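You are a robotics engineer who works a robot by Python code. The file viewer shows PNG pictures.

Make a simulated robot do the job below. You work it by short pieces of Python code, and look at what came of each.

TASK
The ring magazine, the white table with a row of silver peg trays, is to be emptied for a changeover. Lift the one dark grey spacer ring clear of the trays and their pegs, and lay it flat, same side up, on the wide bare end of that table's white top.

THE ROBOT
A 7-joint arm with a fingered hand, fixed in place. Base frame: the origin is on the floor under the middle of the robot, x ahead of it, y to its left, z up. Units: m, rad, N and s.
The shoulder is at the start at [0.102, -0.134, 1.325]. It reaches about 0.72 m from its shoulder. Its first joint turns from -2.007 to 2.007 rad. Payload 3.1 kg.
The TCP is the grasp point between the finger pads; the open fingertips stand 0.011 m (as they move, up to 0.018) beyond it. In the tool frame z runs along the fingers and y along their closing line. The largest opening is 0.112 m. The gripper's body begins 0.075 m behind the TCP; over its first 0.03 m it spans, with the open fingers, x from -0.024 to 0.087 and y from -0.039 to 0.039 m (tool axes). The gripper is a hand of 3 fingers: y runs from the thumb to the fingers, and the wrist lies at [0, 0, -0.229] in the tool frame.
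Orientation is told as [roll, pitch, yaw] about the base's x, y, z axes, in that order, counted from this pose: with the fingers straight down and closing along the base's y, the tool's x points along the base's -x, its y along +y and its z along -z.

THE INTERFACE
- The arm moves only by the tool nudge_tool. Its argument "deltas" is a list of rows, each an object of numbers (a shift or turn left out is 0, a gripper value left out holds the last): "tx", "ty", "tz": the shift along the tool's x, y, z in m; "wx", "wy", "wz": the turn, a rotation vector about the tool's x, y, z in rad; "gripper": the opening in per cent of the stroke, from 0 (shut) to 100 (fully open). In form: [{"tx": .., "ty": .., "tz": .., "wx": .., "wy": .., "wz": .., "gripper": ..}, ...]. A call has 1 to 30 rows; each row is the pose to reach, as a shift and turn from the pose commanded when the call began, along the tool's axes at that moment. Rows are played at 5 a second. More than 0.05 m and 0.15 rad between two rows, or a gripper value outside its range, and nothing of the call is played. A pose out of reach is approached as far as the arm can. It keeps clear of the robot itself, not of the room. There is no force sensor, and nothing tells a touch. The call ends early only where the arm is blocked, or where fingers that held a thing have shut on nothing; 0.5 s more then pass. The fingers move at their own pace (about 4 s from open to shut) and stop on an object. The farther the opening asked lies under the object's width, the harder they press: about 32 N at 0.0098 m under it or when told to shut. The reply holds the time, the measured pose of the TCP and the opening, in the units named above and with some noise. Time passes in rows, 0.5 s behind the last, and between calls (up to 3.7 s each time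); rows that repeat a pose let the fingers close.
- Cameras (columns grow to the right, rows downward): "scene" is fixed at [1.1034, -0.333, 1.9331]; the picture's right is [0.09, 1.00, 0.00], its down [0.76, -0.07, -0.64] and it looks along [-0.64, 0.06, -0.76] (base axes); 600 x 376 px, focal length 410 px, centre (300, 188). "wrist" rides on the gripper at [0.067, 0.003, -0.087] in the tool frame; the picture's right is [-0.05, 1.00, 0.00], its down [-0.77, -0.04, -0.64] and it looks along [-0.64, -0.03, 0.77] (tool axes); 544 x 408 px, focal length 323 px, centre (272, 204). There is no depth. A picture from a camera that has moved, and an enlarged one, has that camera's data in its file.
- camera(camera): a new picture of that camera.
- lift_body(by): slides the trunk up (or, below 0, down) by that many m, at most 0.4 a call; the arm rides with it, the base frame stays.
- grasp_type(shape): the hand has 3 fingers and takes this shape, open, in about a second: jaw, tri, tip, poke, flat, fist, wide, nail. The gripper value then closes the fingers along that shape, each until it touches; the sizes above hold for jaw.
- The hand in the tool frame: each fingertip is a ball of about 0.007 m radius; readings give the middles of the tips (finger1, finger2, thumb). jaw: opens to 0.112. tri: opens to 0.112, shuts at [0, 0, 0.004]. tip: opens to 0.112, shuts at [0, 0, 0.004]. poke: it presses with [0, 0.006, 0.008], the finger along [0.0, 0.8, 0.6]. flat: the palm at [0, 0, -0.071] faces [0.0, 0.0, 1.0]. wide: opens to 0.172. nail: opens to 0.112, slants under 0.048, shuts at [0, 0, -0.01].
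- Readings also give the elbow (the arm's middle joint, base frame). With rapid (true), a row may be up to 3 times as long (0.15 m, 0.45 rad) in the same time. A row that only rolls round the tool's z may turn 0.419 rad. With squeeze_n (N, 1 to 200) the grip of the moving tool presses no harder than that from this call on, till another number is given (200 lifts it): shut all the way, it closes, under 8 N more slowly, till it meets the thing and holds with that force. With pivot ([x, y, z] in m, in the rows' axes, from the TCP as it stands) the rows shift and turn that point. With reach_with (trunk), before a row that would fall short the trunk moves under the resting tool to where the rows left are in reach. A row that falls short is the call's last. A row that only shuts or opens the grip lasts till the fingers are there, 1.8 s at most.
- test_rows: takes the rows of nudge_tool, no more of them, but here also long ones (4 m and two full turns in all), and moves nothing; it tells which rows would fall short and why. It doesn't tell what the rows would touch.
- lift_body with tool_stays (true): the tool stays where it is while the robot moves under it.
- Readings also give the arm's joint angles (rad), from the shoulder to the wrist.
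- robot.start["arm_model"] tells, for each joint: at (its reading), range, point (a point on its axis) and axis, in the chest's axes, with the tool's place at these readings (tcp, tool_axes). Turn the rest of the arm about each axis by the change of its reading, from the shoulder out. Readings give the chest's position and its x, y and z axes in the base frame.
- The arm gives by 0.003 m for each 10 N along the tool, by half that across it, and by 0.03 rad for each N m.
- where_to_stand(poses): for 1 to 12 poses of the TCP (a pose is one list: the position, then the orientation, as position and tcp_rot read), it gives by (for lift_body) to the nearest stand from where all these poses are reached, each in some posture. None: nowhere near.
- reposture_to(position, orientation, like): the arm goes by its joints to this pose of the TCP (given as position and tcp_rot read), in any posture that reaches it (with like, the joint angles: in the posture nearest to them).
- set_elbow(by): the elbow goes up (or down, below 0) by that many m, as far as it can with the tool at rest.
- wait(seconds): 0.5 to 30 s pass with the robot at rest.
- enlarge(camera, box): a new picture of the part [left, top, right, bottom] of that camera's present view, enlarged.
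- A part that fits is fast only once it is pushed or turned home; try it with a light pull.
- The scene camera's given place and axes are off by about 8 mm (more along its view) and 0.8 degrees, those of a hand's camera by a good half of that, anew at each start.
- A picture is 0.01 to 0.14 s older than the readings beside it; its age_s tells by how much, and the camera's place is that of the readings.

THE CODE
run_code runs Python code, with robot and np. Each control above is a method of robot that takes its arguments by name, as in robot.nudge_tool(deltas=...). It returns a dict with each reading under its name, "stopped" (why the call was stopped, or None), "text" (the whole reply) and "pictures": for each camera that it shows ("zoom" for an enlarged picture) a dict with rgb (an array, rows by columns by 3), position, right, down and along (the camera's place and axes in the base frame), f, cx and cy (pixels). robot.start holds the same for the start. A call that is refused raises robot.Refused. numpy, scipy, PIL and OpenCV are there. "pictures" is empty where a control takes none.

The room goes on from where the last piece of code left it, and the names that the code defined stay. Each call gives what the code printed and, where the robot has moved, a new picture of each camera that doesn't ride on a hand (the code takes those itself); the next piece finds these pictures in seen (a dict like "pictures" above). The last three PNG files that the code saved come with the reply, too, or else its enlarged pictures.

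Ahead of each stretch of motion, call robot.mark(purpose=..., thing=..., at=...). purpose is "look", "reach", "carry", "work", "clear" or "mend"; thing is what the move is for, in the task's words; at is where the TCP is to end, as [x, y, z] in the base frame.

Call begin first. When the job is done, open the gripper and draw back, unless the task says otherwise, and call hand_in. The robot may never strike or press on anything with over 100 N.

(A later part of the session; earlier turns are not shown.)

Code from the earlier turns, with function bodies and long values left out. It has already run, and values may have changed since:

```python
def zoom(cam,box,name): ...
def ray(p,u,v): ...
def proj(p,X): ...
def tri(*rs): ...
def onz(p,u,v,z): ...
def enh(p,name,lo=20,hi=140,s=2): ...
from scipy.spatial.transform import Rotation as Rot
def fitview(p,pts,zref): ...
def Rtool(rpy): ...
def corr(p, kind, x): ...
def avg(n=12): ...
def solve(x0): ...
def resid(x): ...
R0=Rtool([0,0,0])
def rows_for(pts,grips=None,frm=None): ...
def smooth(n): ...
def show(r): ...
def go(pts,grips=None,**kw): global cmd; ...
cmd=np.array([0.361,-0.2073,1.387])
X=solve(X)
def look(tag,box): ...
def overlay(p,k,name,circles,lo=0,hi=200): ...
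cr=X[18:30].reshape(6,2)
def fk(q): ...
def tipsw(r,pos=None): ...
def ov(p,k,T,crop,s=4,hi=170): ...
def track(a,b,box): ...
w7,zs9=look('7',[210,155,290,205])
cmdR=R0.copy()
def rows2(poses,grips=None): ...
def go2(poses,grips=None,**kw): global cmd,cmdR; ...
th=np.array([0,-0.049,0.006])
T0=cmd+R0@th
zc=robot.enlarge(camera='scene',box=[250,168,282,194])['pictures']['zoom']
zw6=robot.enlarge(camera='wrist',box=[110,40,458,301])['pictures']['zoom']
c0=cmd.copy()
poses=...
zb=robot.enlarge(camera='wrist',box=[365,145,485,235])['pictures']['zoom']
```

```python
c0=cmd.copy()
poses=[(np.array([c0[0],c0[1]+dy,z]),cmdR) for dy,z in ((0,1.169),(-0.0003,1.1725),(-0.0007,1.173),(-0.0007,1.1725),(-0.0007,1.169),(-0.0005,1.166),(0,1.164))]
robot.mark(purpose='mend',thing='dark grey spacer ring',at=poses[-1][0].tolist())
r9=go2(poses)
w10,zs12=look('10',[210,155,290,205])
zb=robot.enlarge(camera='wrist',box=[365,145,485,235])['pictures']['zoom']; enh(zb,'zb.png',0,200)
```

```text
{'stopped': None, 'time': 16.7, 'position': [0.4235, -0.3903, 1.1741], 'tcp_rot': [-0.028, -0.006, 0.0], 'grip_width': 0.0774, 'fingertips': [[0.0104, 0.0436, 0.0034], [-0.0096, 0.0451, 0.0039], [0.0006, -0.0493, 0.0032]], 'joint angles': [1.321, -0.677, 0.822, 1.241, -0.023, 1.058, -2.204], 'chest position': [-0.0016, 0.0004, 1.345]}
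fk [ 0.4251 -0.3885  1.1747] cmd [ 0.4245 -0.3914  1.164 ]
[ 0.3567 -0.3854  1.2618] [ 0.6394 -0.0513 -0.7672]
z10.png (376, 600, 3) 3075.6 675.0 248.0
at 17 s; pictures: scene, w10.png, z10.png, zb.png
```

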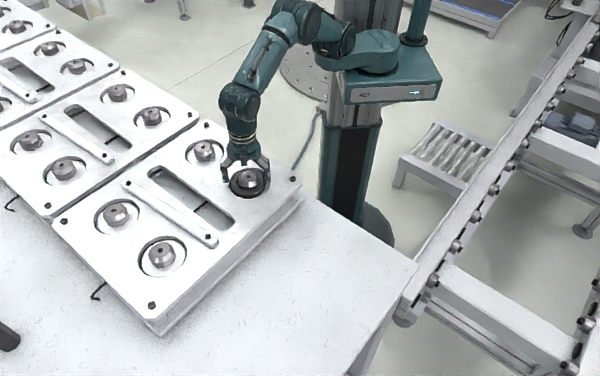

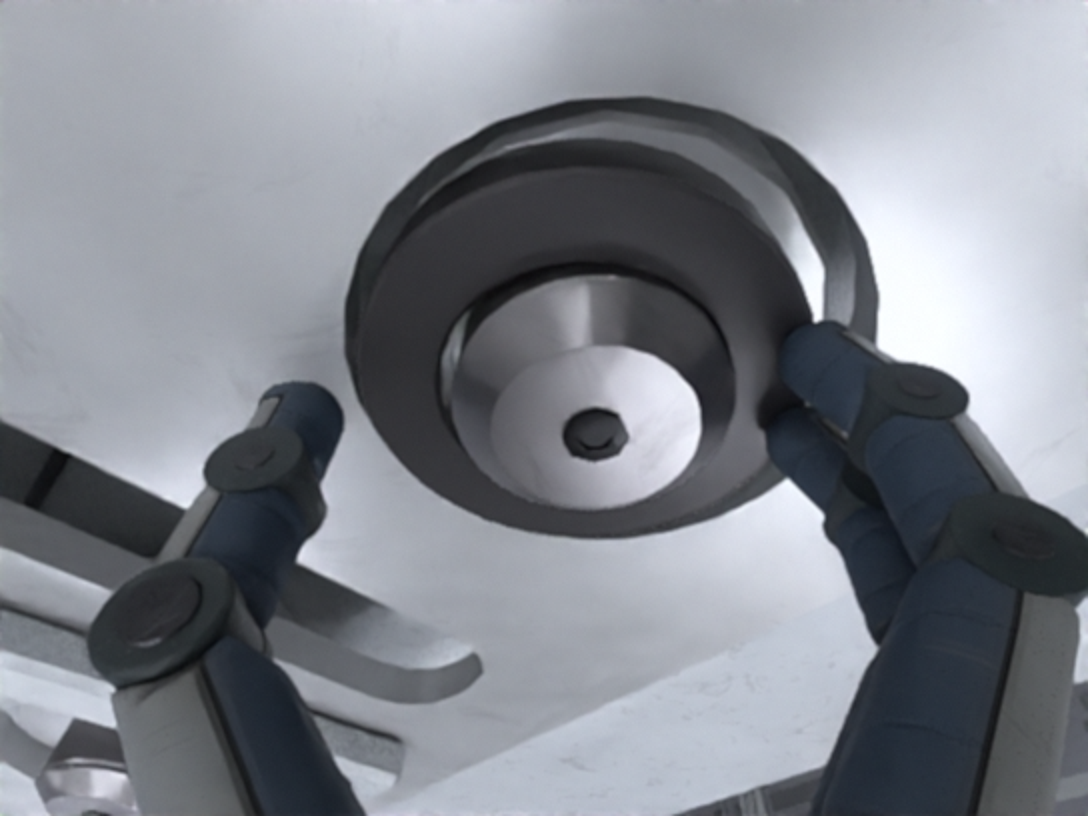

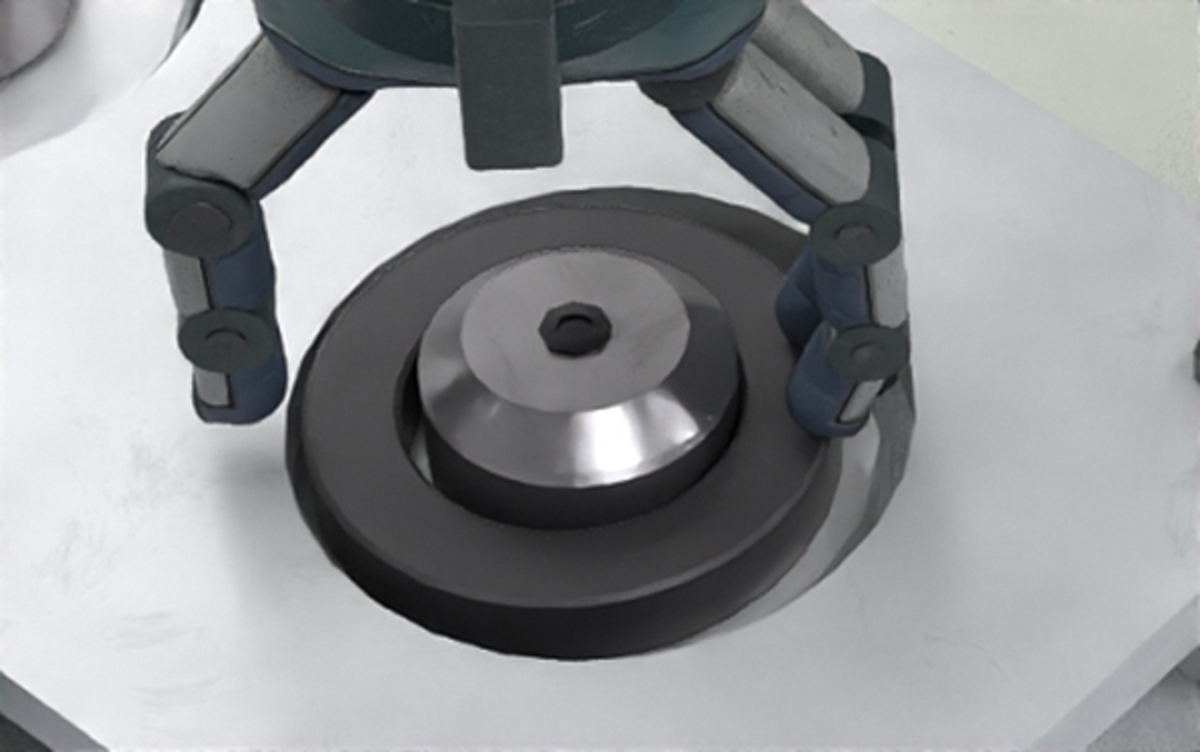

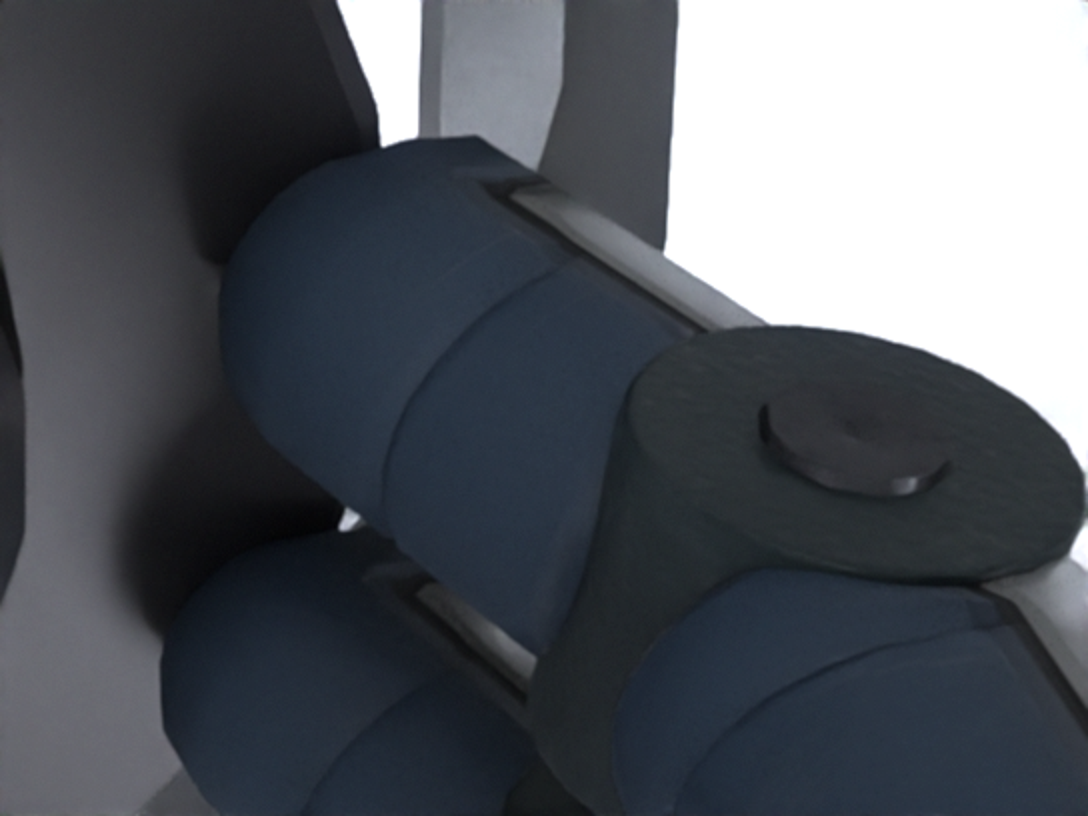

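```python
seq=[(-0.3912,1.172,-0.045),(-0.3908,1.178,-0.035),(-0.3900,1.179,-0.025),(-0.3890,1.179,-0.015),(-0.3882,1.177,-0.008),(-0.3878,1.174,-0.005),(-0.3878,1.171,-0.005),(-0.3878,1.1695,-0.005),(-0.3878,1.1695,-0.005),(-0.3878,1.1695,-0.005)]
poses=[(np.array([0.4250,y,z]),Rtool([a,0,0])) for y,z,a in seq]
robot.mark(purpose='mend',thing='dark grey spacer ring',at=poses[-1][0].tolist())
r10=go2(poses[:8],[74.5,81,81,81,81,81,81,81])
w11,zs13=look('11',[210,155,290,205])
```

```text
{'stopped': None, 'time': 18.7, 'position': [0.4246, -0.3885, 1.1706], 'tcp_rot': [-0.007, 0.0, -0.003], 'grip_width': 0.0924, 'fingertips': [[0.01, 0.052, 0.0038], [-0.0103, 0.0518, 0.0048], [0.0, -0.0536, 0.0035]], 'joint angles': [1.316, -0.667, 0.829, 1.241, -0.009, 1.066, -2.215], 'chest position': [0.0018, -0.0025, 1.345]}
fk [ 0.4238 -0.3859  1.1717] cmd [ 0.425  -0.3878  1.1695]
[ 0.3581 -0.3851  1.2576] [ 0.6348 -0.0364 -0.7718]
z11.png (376, 600, 3) 3075.6 675.0 248.0
at 19 s; pictures: scene, w11.png, z11.png
```

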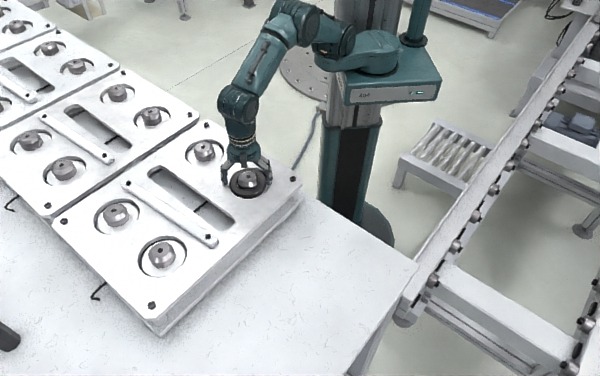

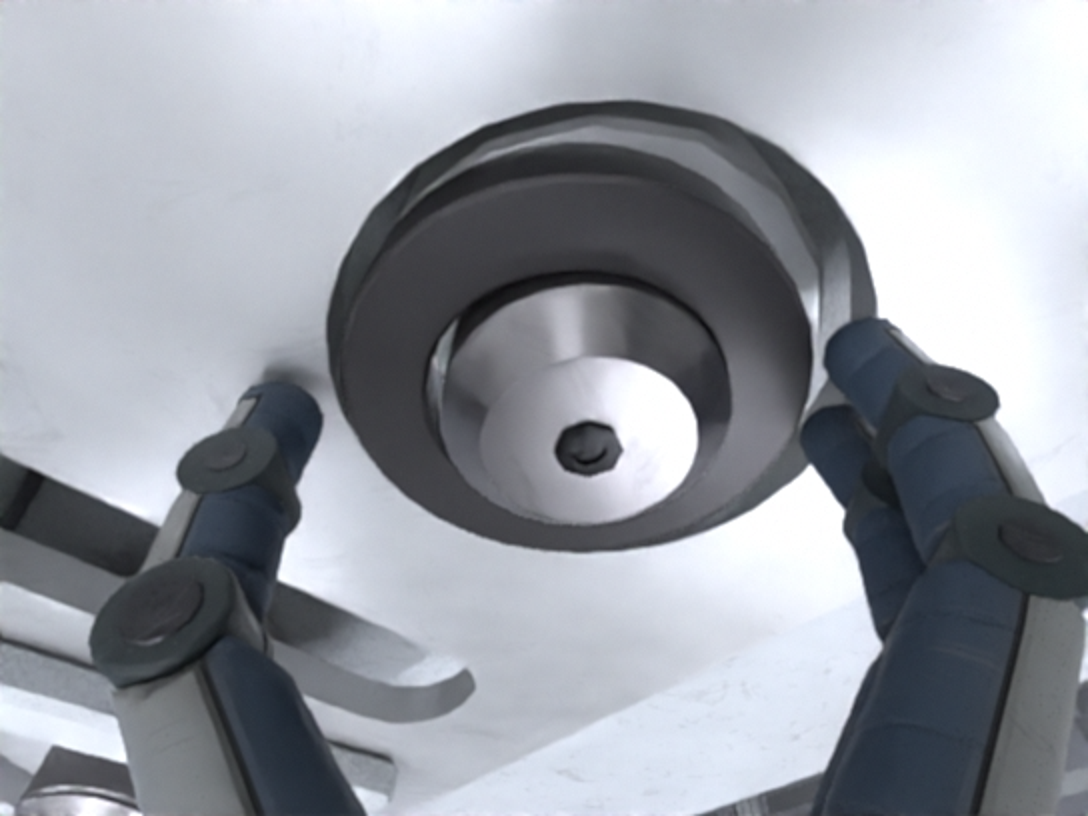

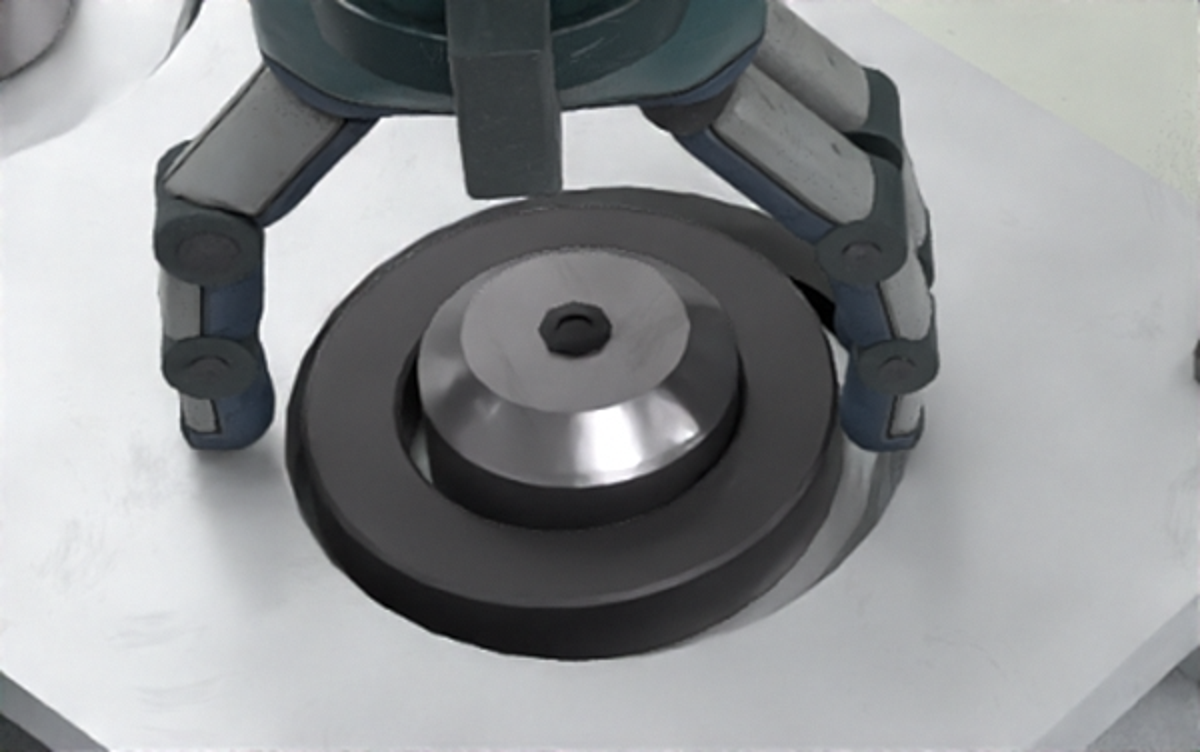

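```python
p=cmd+[0,0.001,0]
robot.mark(purpose='mend',thing='dark grey spacer ring',at=p.tolist())
r11=go2([(p,cmdR),(p,cmdR)],[0,0],squeeze_n=3)
w12,zs14=look('12',[210,155,290,205])
zb=robot.enlarge(camera='wrist',box=[365,145,485,235])['pictures']['zoom']; enh(zb,'zb.png',0,200)
```

```text
{'stopped': None, 'time': 20.1, 'position': [0.4254, -0.3851, 1.1724], 'tcp_rot': [-0.007, 0.0, -0.003], 'grip_width': 0.0813, 'fingertips': [[0.0093, 0.0474, 0.0041], [-0.011, 0.0474, 0.0045], [-0.0004, -0.0476, 0.0034]], 'joint angles': [1.316, -0.67, 0.824, 1.248, -0.009, 1.065, -2.211], 'chest position': [0.0001, -0.0005, 1.3459]}
fk [ 0.4237 -0.3843  1.1723] cmd [ 0.425  -0.3868  1.1695]
[ 0.3575 -0.3815  1.2588] [ 0.6348 -0.0354 -0.7719]
z12.png (376, 600, 3) 3075.6 675.0 248.0
at 20 s; pictures: scene, w12.png, z12.png, zb.png
```

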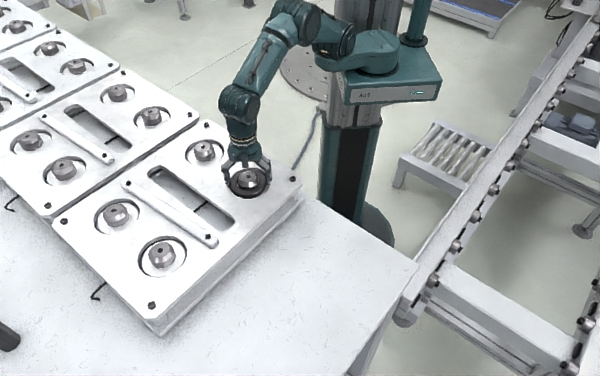

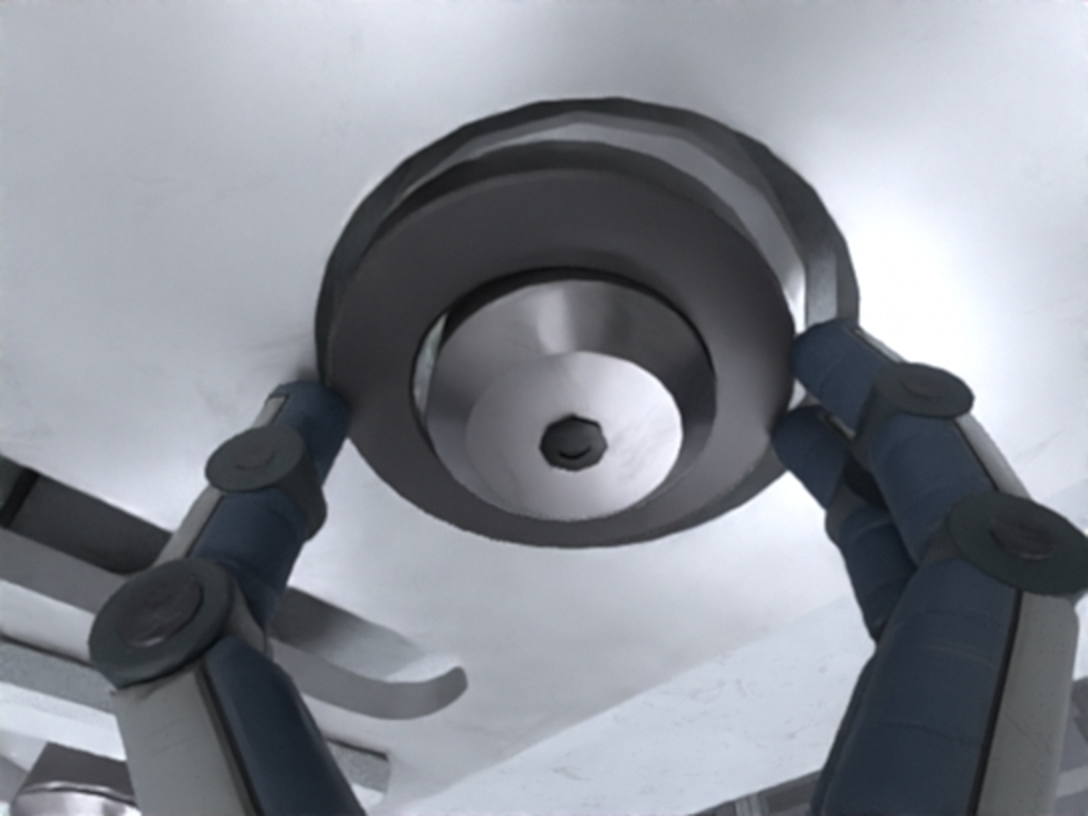

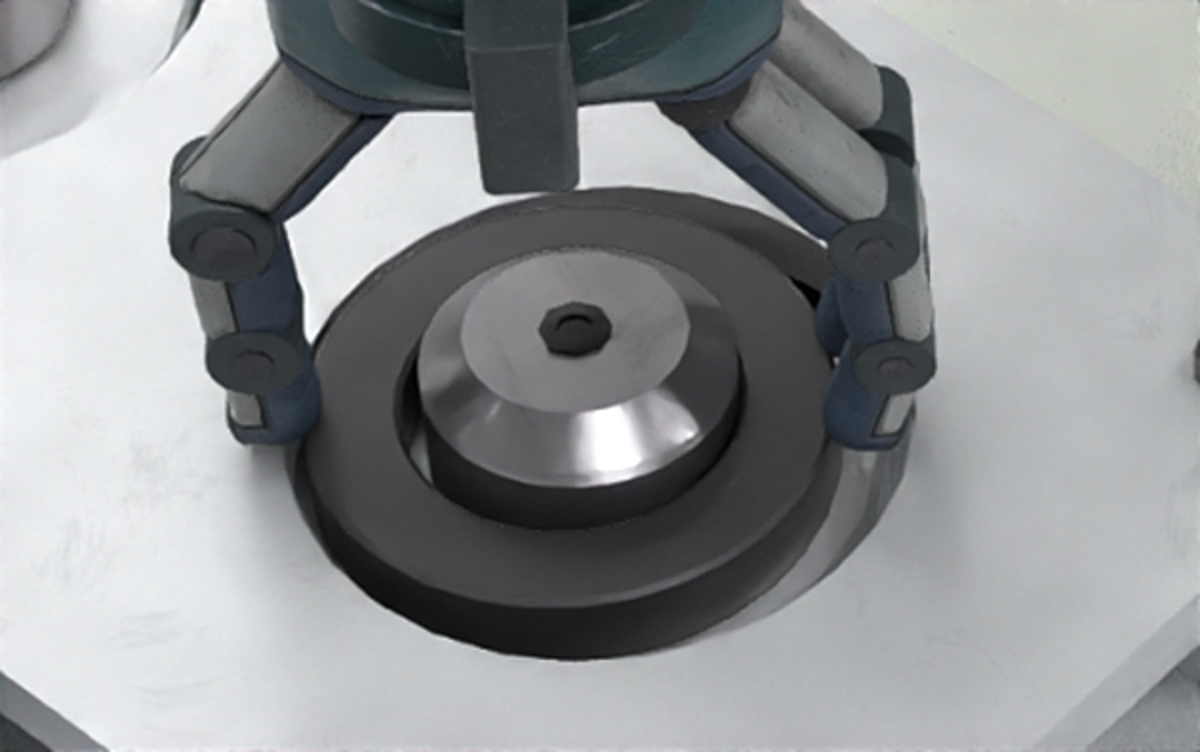

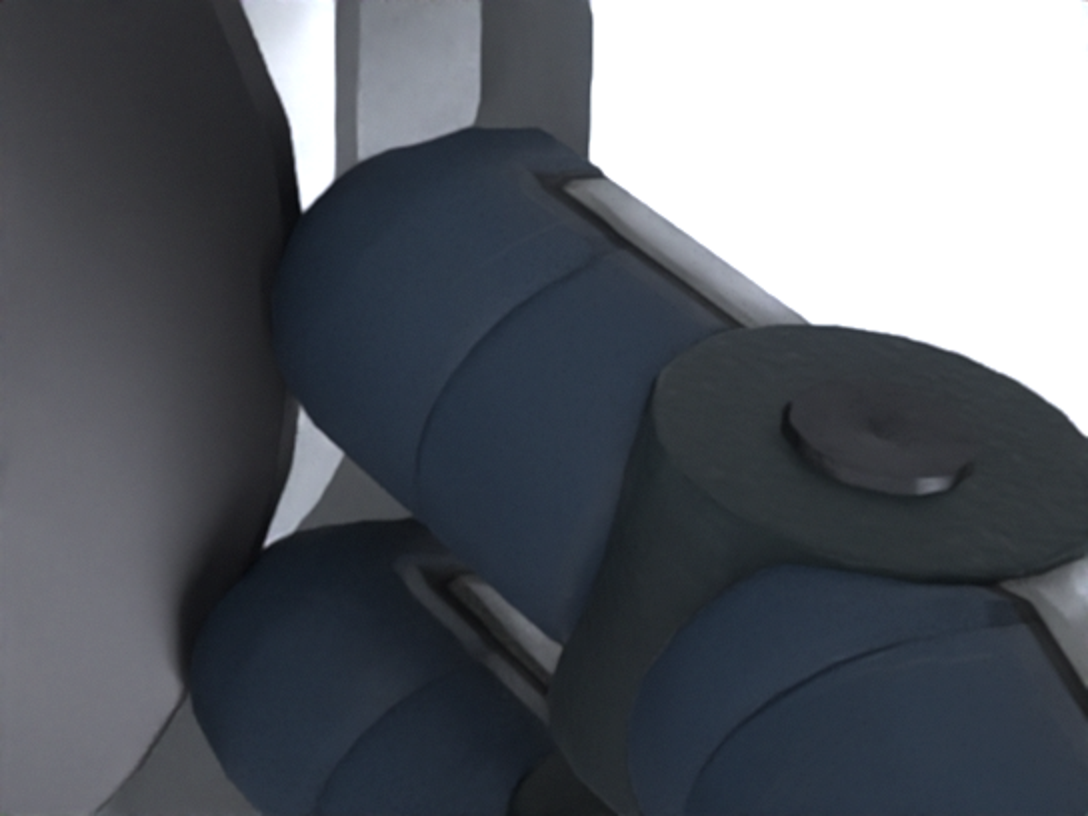

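```python
c0=cmd.copy()
poses=[(np.array([c0[0],c0[1]-0.0003,z]),Rtool([a,0,0])) for z,a in ((1.167,-0.005),(1.164,-0.004),(1.161,-0.002),(1.159,0),(1.158,0))]
robot.mark(purpose='mend',thing='dark grey spacer ring',at=[0.425,-0.387,1.167])
r12=go2(poses)
w13,zs15=look('13',[210,155,290,205]); print(track(zs14,zs15,(190,25,325,70)),track(zs9,zs15,(190,25,325,70)))
zb=robot.enlarge(camera='wrist',box=[365,145,485,235])['pictures']['zoom']; enh(zb,'zb.png',0,200)
```

```text
{'stopped': None, 'time': 21.1, 'position': [0.4246, -0.384, 1.1677], 'tcp_rot': [-0.005, -0.005, -0.002], 'grip_width': 0.0793, 'fingertips': [[0.01, 0.0455, 0.0032], [-0.0096, 0.0461, 0.0047], [0.0001, -0.0492, 0.0033]], 'joint angles': [1.311, -0.661, 0.841, 1.237, -0.002, 1.056, -2.22], 'chest position': [-0.0008, 0.0013, 1.3452]}
fk [ 0.4262 -0.3858  1.1676] cmd [ 0.425  -0.3871  1.158 ]
[ 0.3566 -0.3822  1.255 ] [ 0.6404 -0.0341 -0.7673]
z13.png (376, 600, 3) 3075.6 675.0 248.0
(1.17, 5.83, 0.997) (1.33, 2.17, 0.991)
at 21 s; pictures: scene, w13.png, z13.png, zb.png
```

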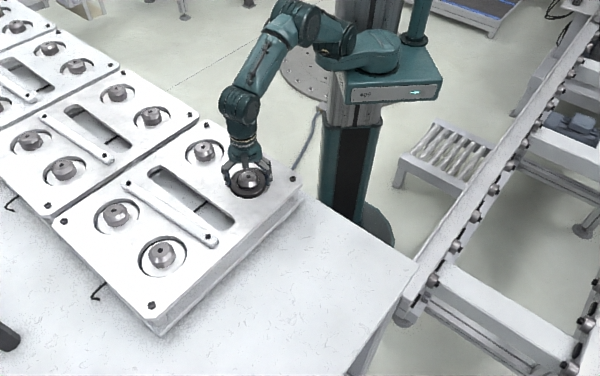

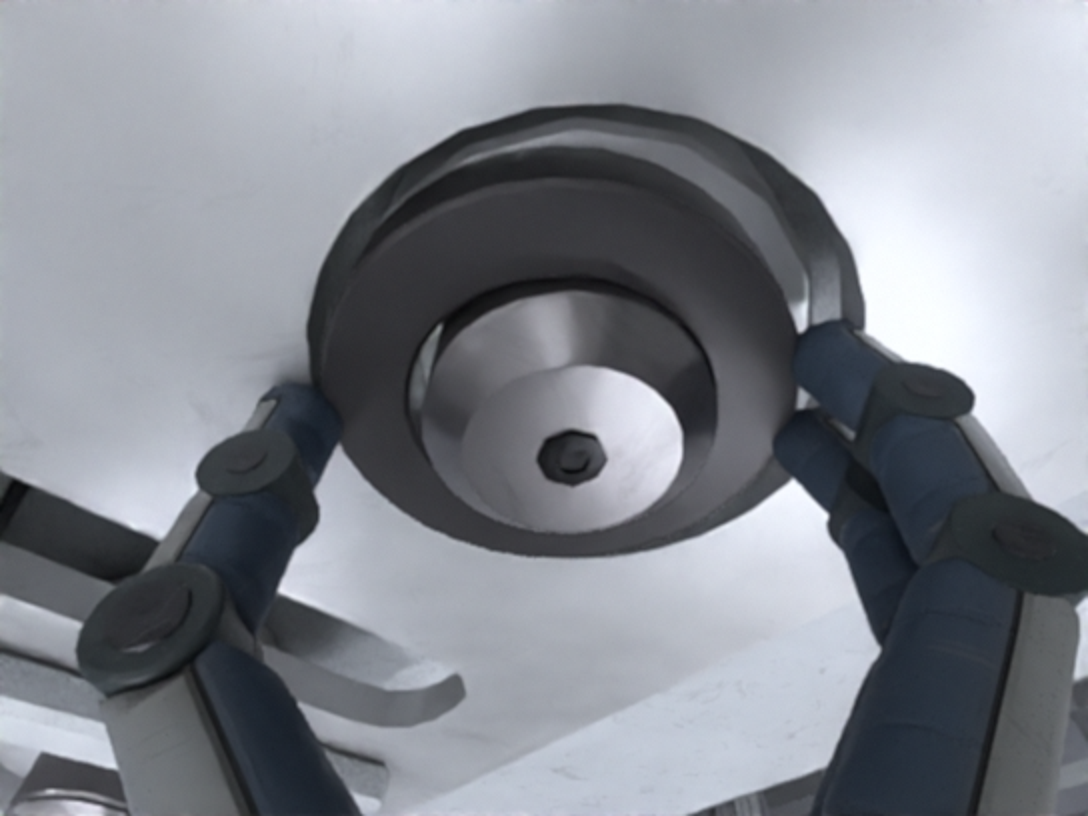

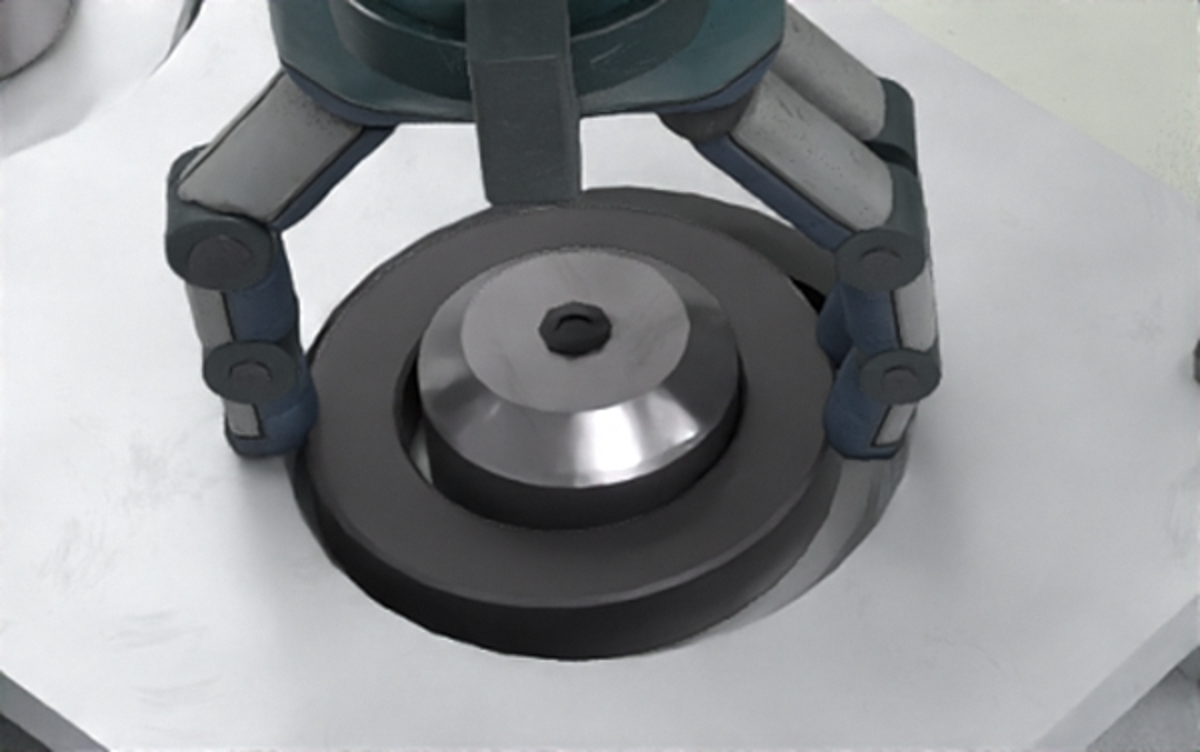

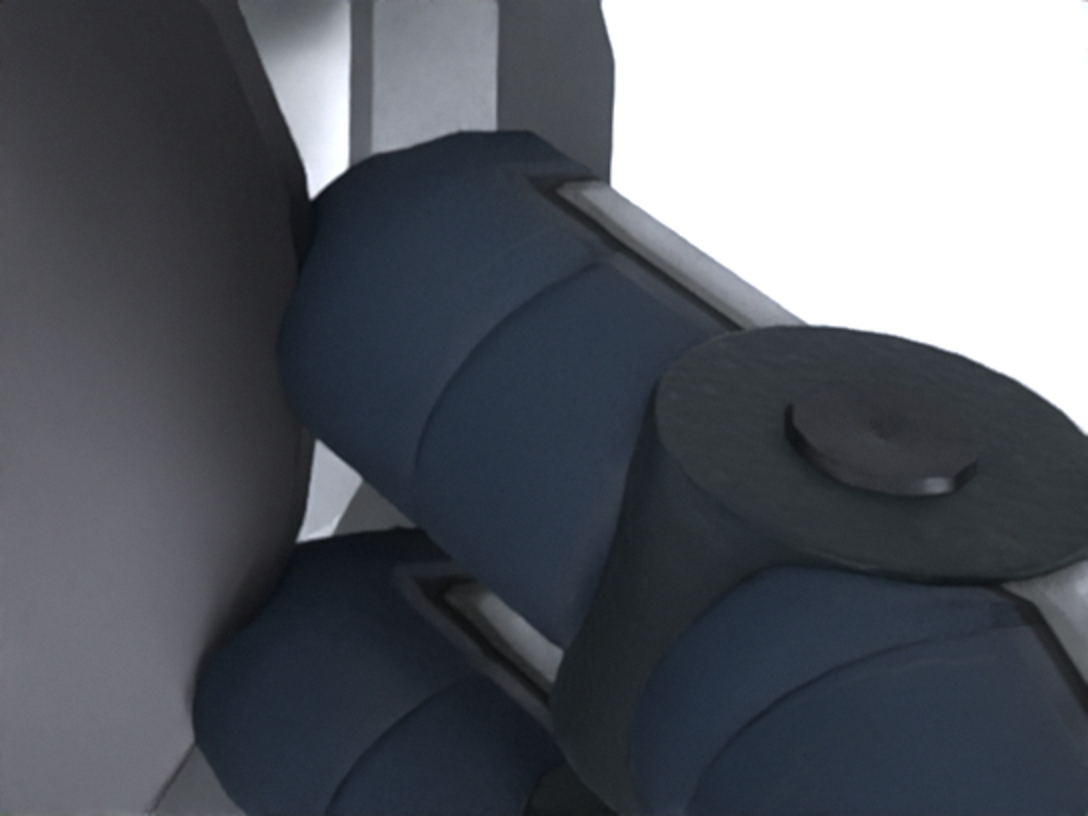

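```python
robot.mark(purpose='mend',thing='dark grey spacer ring',at=[0.425,-0.387,1.167])
r13=go2([(cmd.copy(),cmdR)],[0],squeeze_n=14)
w14,zs16=look('14',[210,155,290,205]); print(track(zs15,zs16,(190,25,325,70)))
zb=robot.enlarge(camera='wrist',box=[365,145,485,235])['pictures']['zoom']; enh(zb,'zb.png',0,200)
```

```text
{'stopped': None, 'time': 21.8, 'position': [0.4249, -0.3852, 1.1679], 'tcp_rot': [-0.011, -0.004, -0.003], 'grip_width': 0.0778, 'fingertips': [[0.0099, 0.0453, 0.0038], [-0.0101, 0.0451, 0.0034], [0.0001, -0.0492, 0.0033]], 'joint angles': [1.312, -0.665, 0.838, 1.243, -0.005, 1.051, -2.215], 'chest position': [-0.0007, 0.0015, 1.345]}
fk [ 0.4263 -0.3852  1.1676] cmd [ 0.425  -0.3871  1.158 ]
[ 0.3583 -0.3821  1.2553] [ 0.6393 -0.0386 -0.768 ]
z14.png (376, 600, 3) 3075.6 675.0 248.0
(2.83, 0.67, 0.993)
at 22 s; pictures: scene, w14.png, z14.png, zb.png
```

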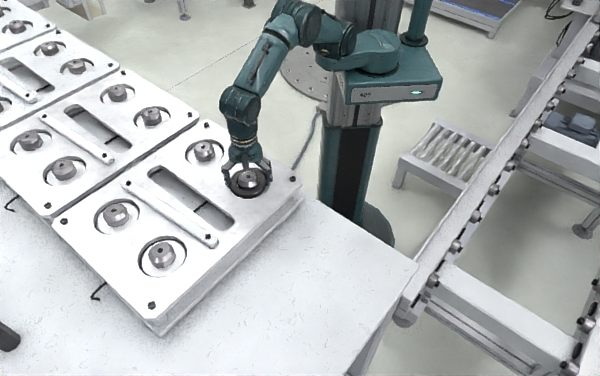

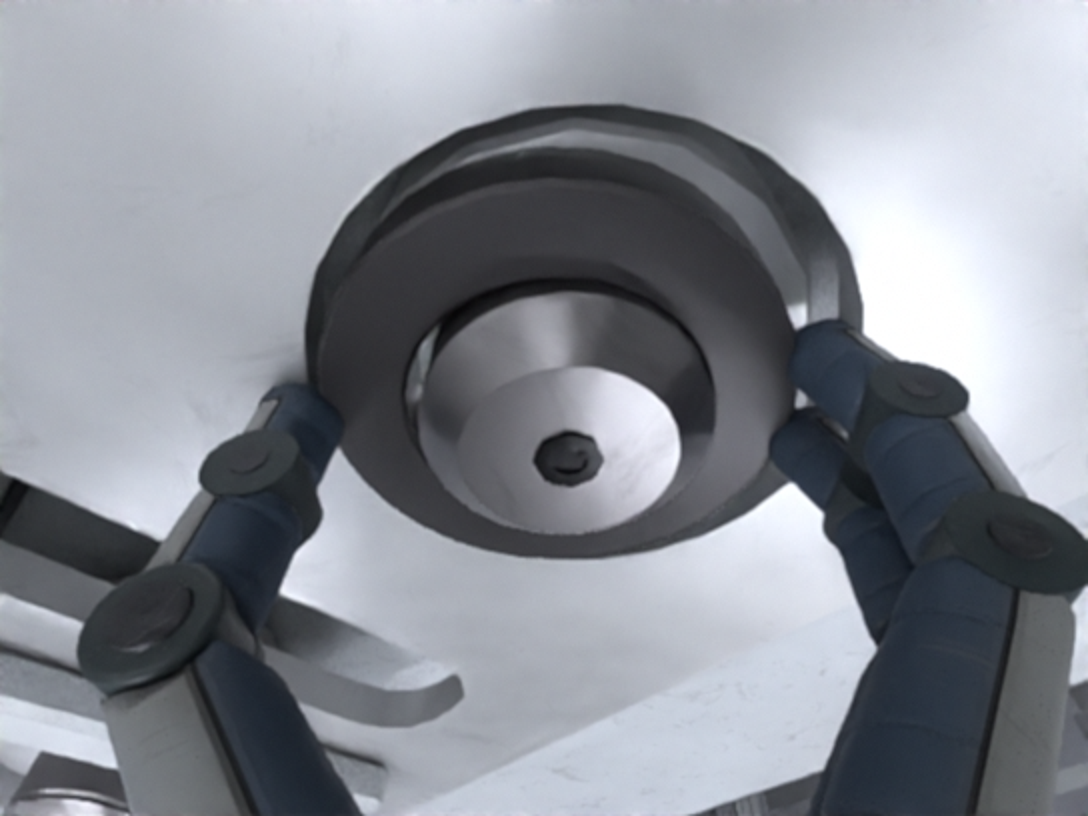

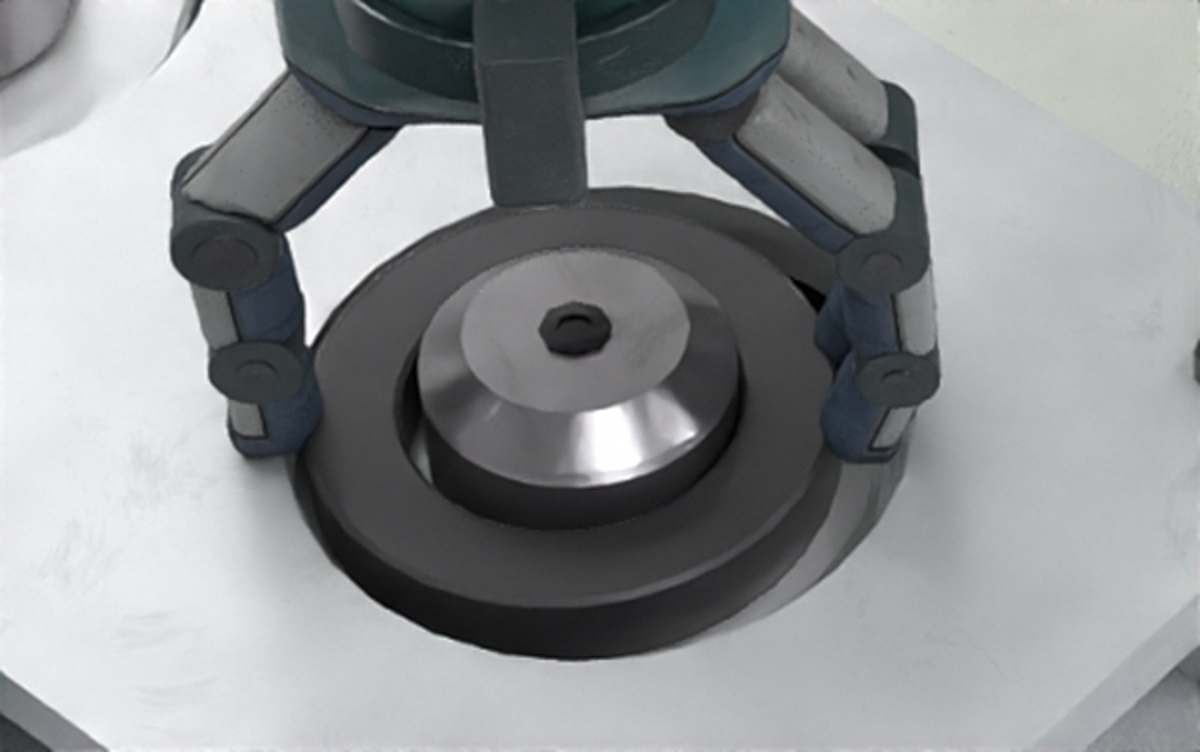

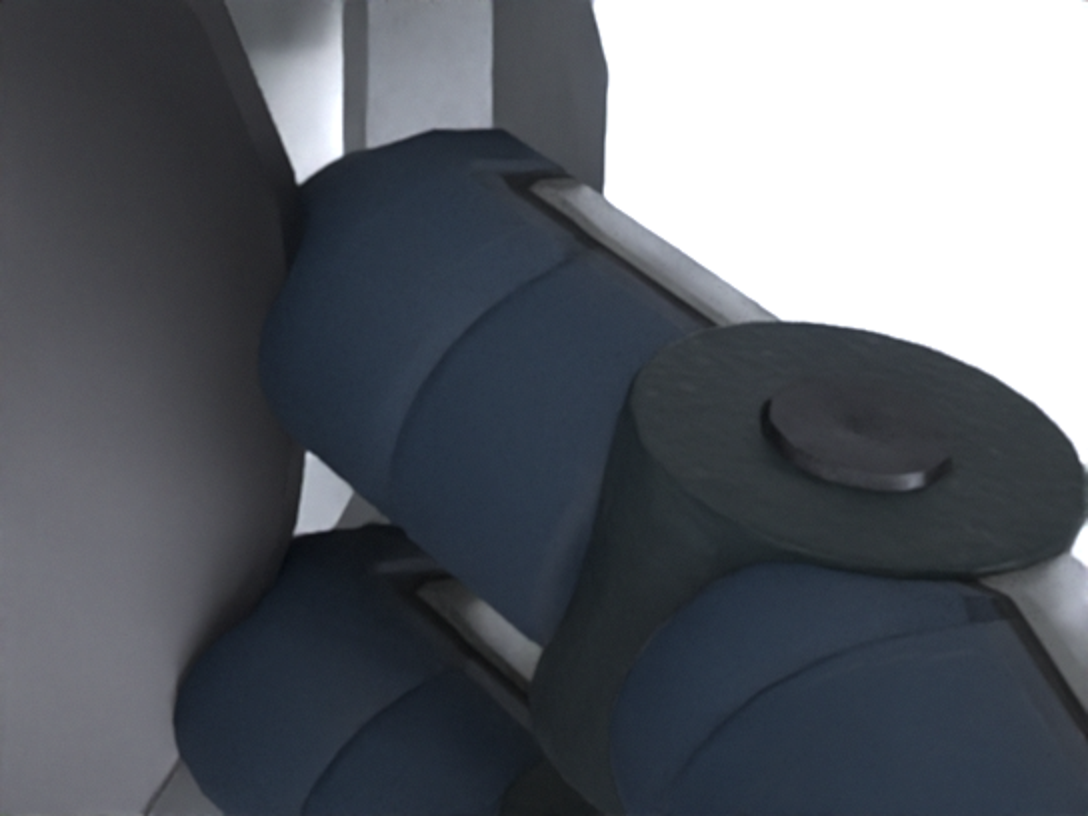

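```python
robot.mark(purpose='carry',thing='dark grey spacer ring',at=[0.595,-0.205,1.078])
seq=[(0.4250,-0.3870,1.161,-0.003),(0.4250,-0.3868,1.164,-0.006),(0.4250,-0.3865,1.1665,-0.009),(0.4249,-0.3862,1.169,-0.01),(0.4248,-0.3858,1.172,-0.01),(0.4247,-0.3855,1.175,-0.01)]
r14=go2([(np.array(s[:3]),Rtool([s[3],0,0])) for s in seq])
w15,zs17=look('15',[210,155,290,205])
zb=robot.enlarge(camera='wrist',box=[365,145,485,235])['pictures']['zoom']; enh(zb,'zb.png',0,200)
```

```text
{'stopped': None, 'time': 23.5, 'position': [0.4247, -0.383, 1.173], 'tcp_rot': [-0.005, 0.0, 0.001], 'grip_width': 0.0707, 'fingertips': [[0.0106, 0.042, 0.0039], [-0.0099, 0.0417, 0.0034], [-0.0005, -0.0422, 0.004]], 'joint angles': [1.316, -0.674, 0.808, 1.264, -0.007, 1.063, -2.208], 'chest position': [0.0009, 0.0004, 1.3453]}
fk [ 0.4235 -0.3816  1.1754] cmd [ 0.4247 -0.3855  1.175 ]
[ 0.3583 -0.3796  1.2604] [ 0.6364 -0.0364 -0.7705]
z15.png (376, 600, 3) 3075.6 675.0 248.0
at 23 s; pictures: scene, w15.png, z15.png, zb.png
```

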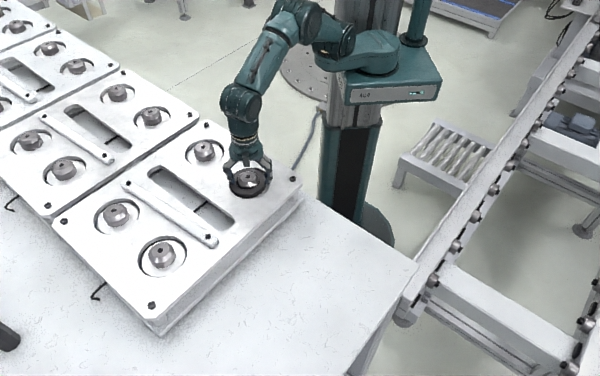

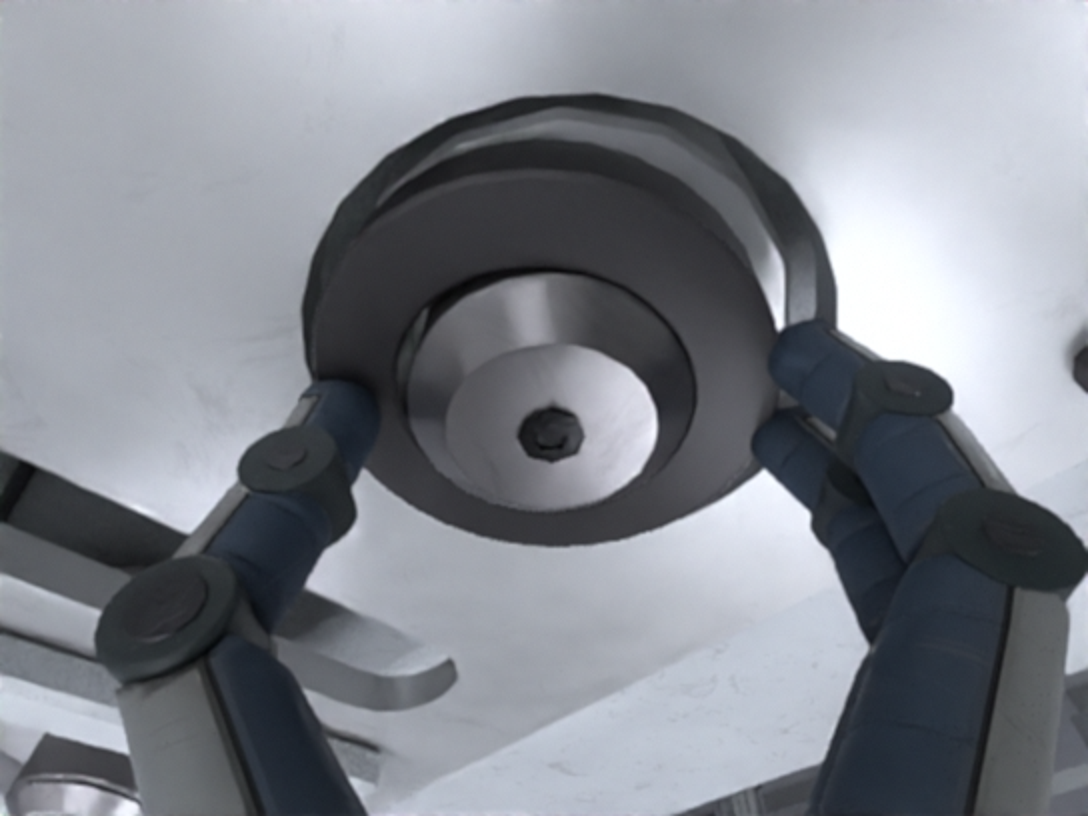

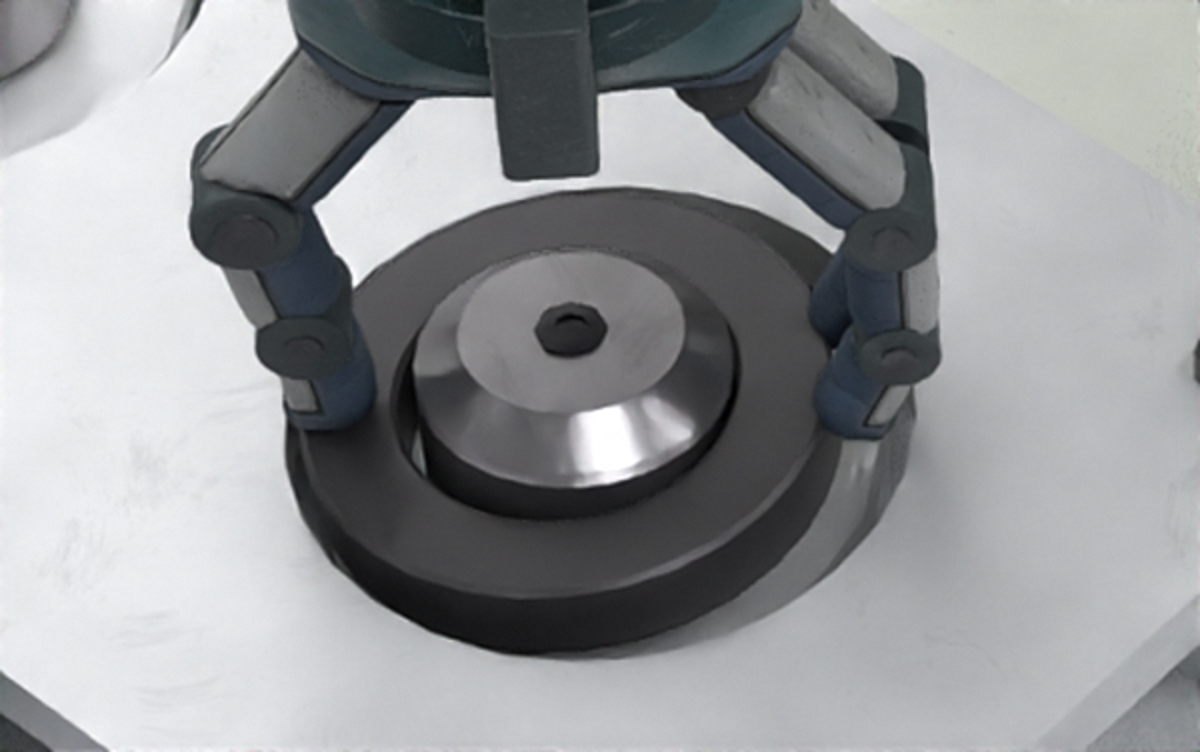

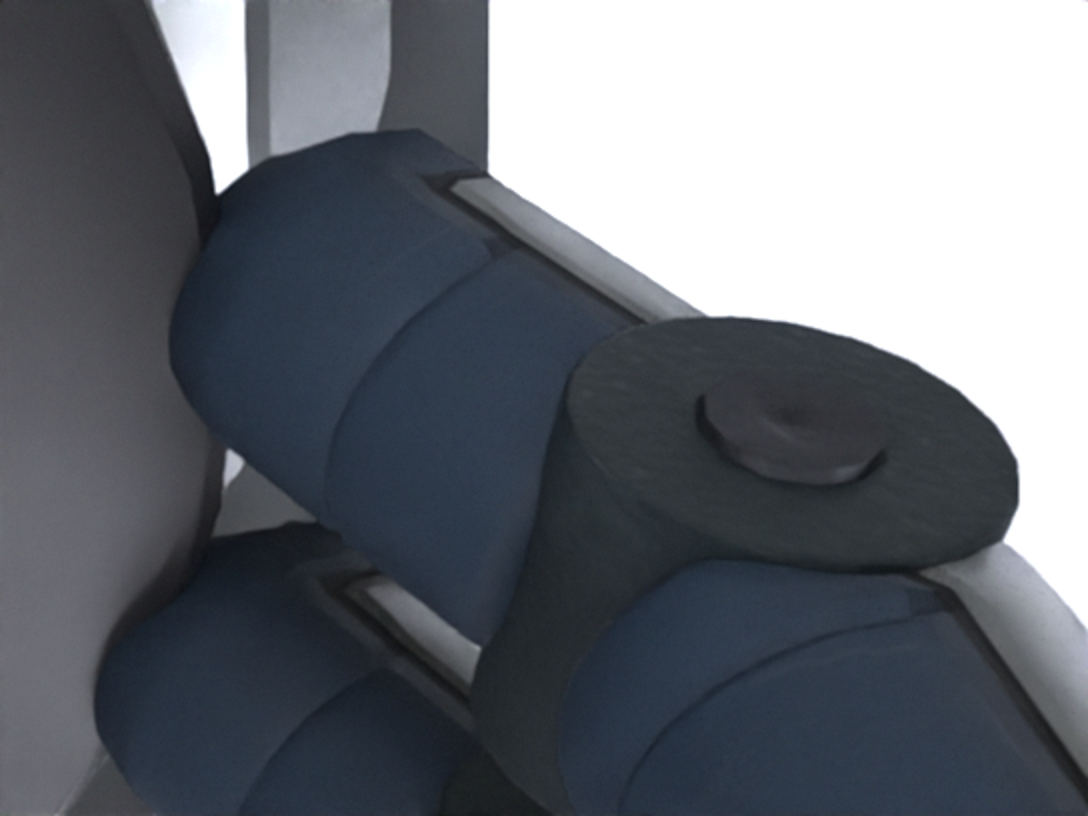

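```python
robot.mark(purpose='mend',thing='dark grey spacer ring',at=[0.425,-0.387,1.167])
def P(seq): return [(np.array(s[:3]),Rtool([s[3],0,0])) for s in seq]
seq=[(0.4248,-0.3856,1.1738,-0.03),(0.4249,-0.3858,1.1727,-0.05),(0.425,-0.386,1.1725,-0.055),(0.425,-0.3862,1.173,-0.055),(0.425,-0.3865,1.174,-0.05),(0.425,-0.3868,1.1745,-0.04),(0.425,-0.387,1.1745,-0.028),(0.425,-0.387,1.173,-0.016),(0.425,-0.387,1.171,-0.008),(0.425,-0.387,1.1695,-0.005)]
r15=go2(P(seq),[0,0,0]+[79]*7)
w16,zs18=look('16',[210,155,290,205])
```

```text
{'stopped': None, 'time': 26.7, 'position': [0.4256, -0.3859, 1.1688], 'tcp_rot': [-0.005, 0.002, 0.002], 'grip_width': 0.0887, 'fingertips': [[0.0102, 0.0513, 0.0045], [-0.0092, 0.051, 0.0038], [0.0007, -0.0514, 0.0043]], 'joint angles': [1.306, -0.66, 0.826, 1.251, -0.009, 1.059, -2.215], 'chest position': [-0.0001, -0.0031, 1.3459]}
fk [ 0.4251 -0.384   1.1708] cmd [ 0.425  -0.387   1.1695]
[ 0.3587 -0.3836  1.2573] [ 0.6341 -0.0339 -0.7725]
z16.png (376, 600, 3) 3075.6 675.0 248.0
at 27 s; pictures: scene, w16.png, z16.png
```

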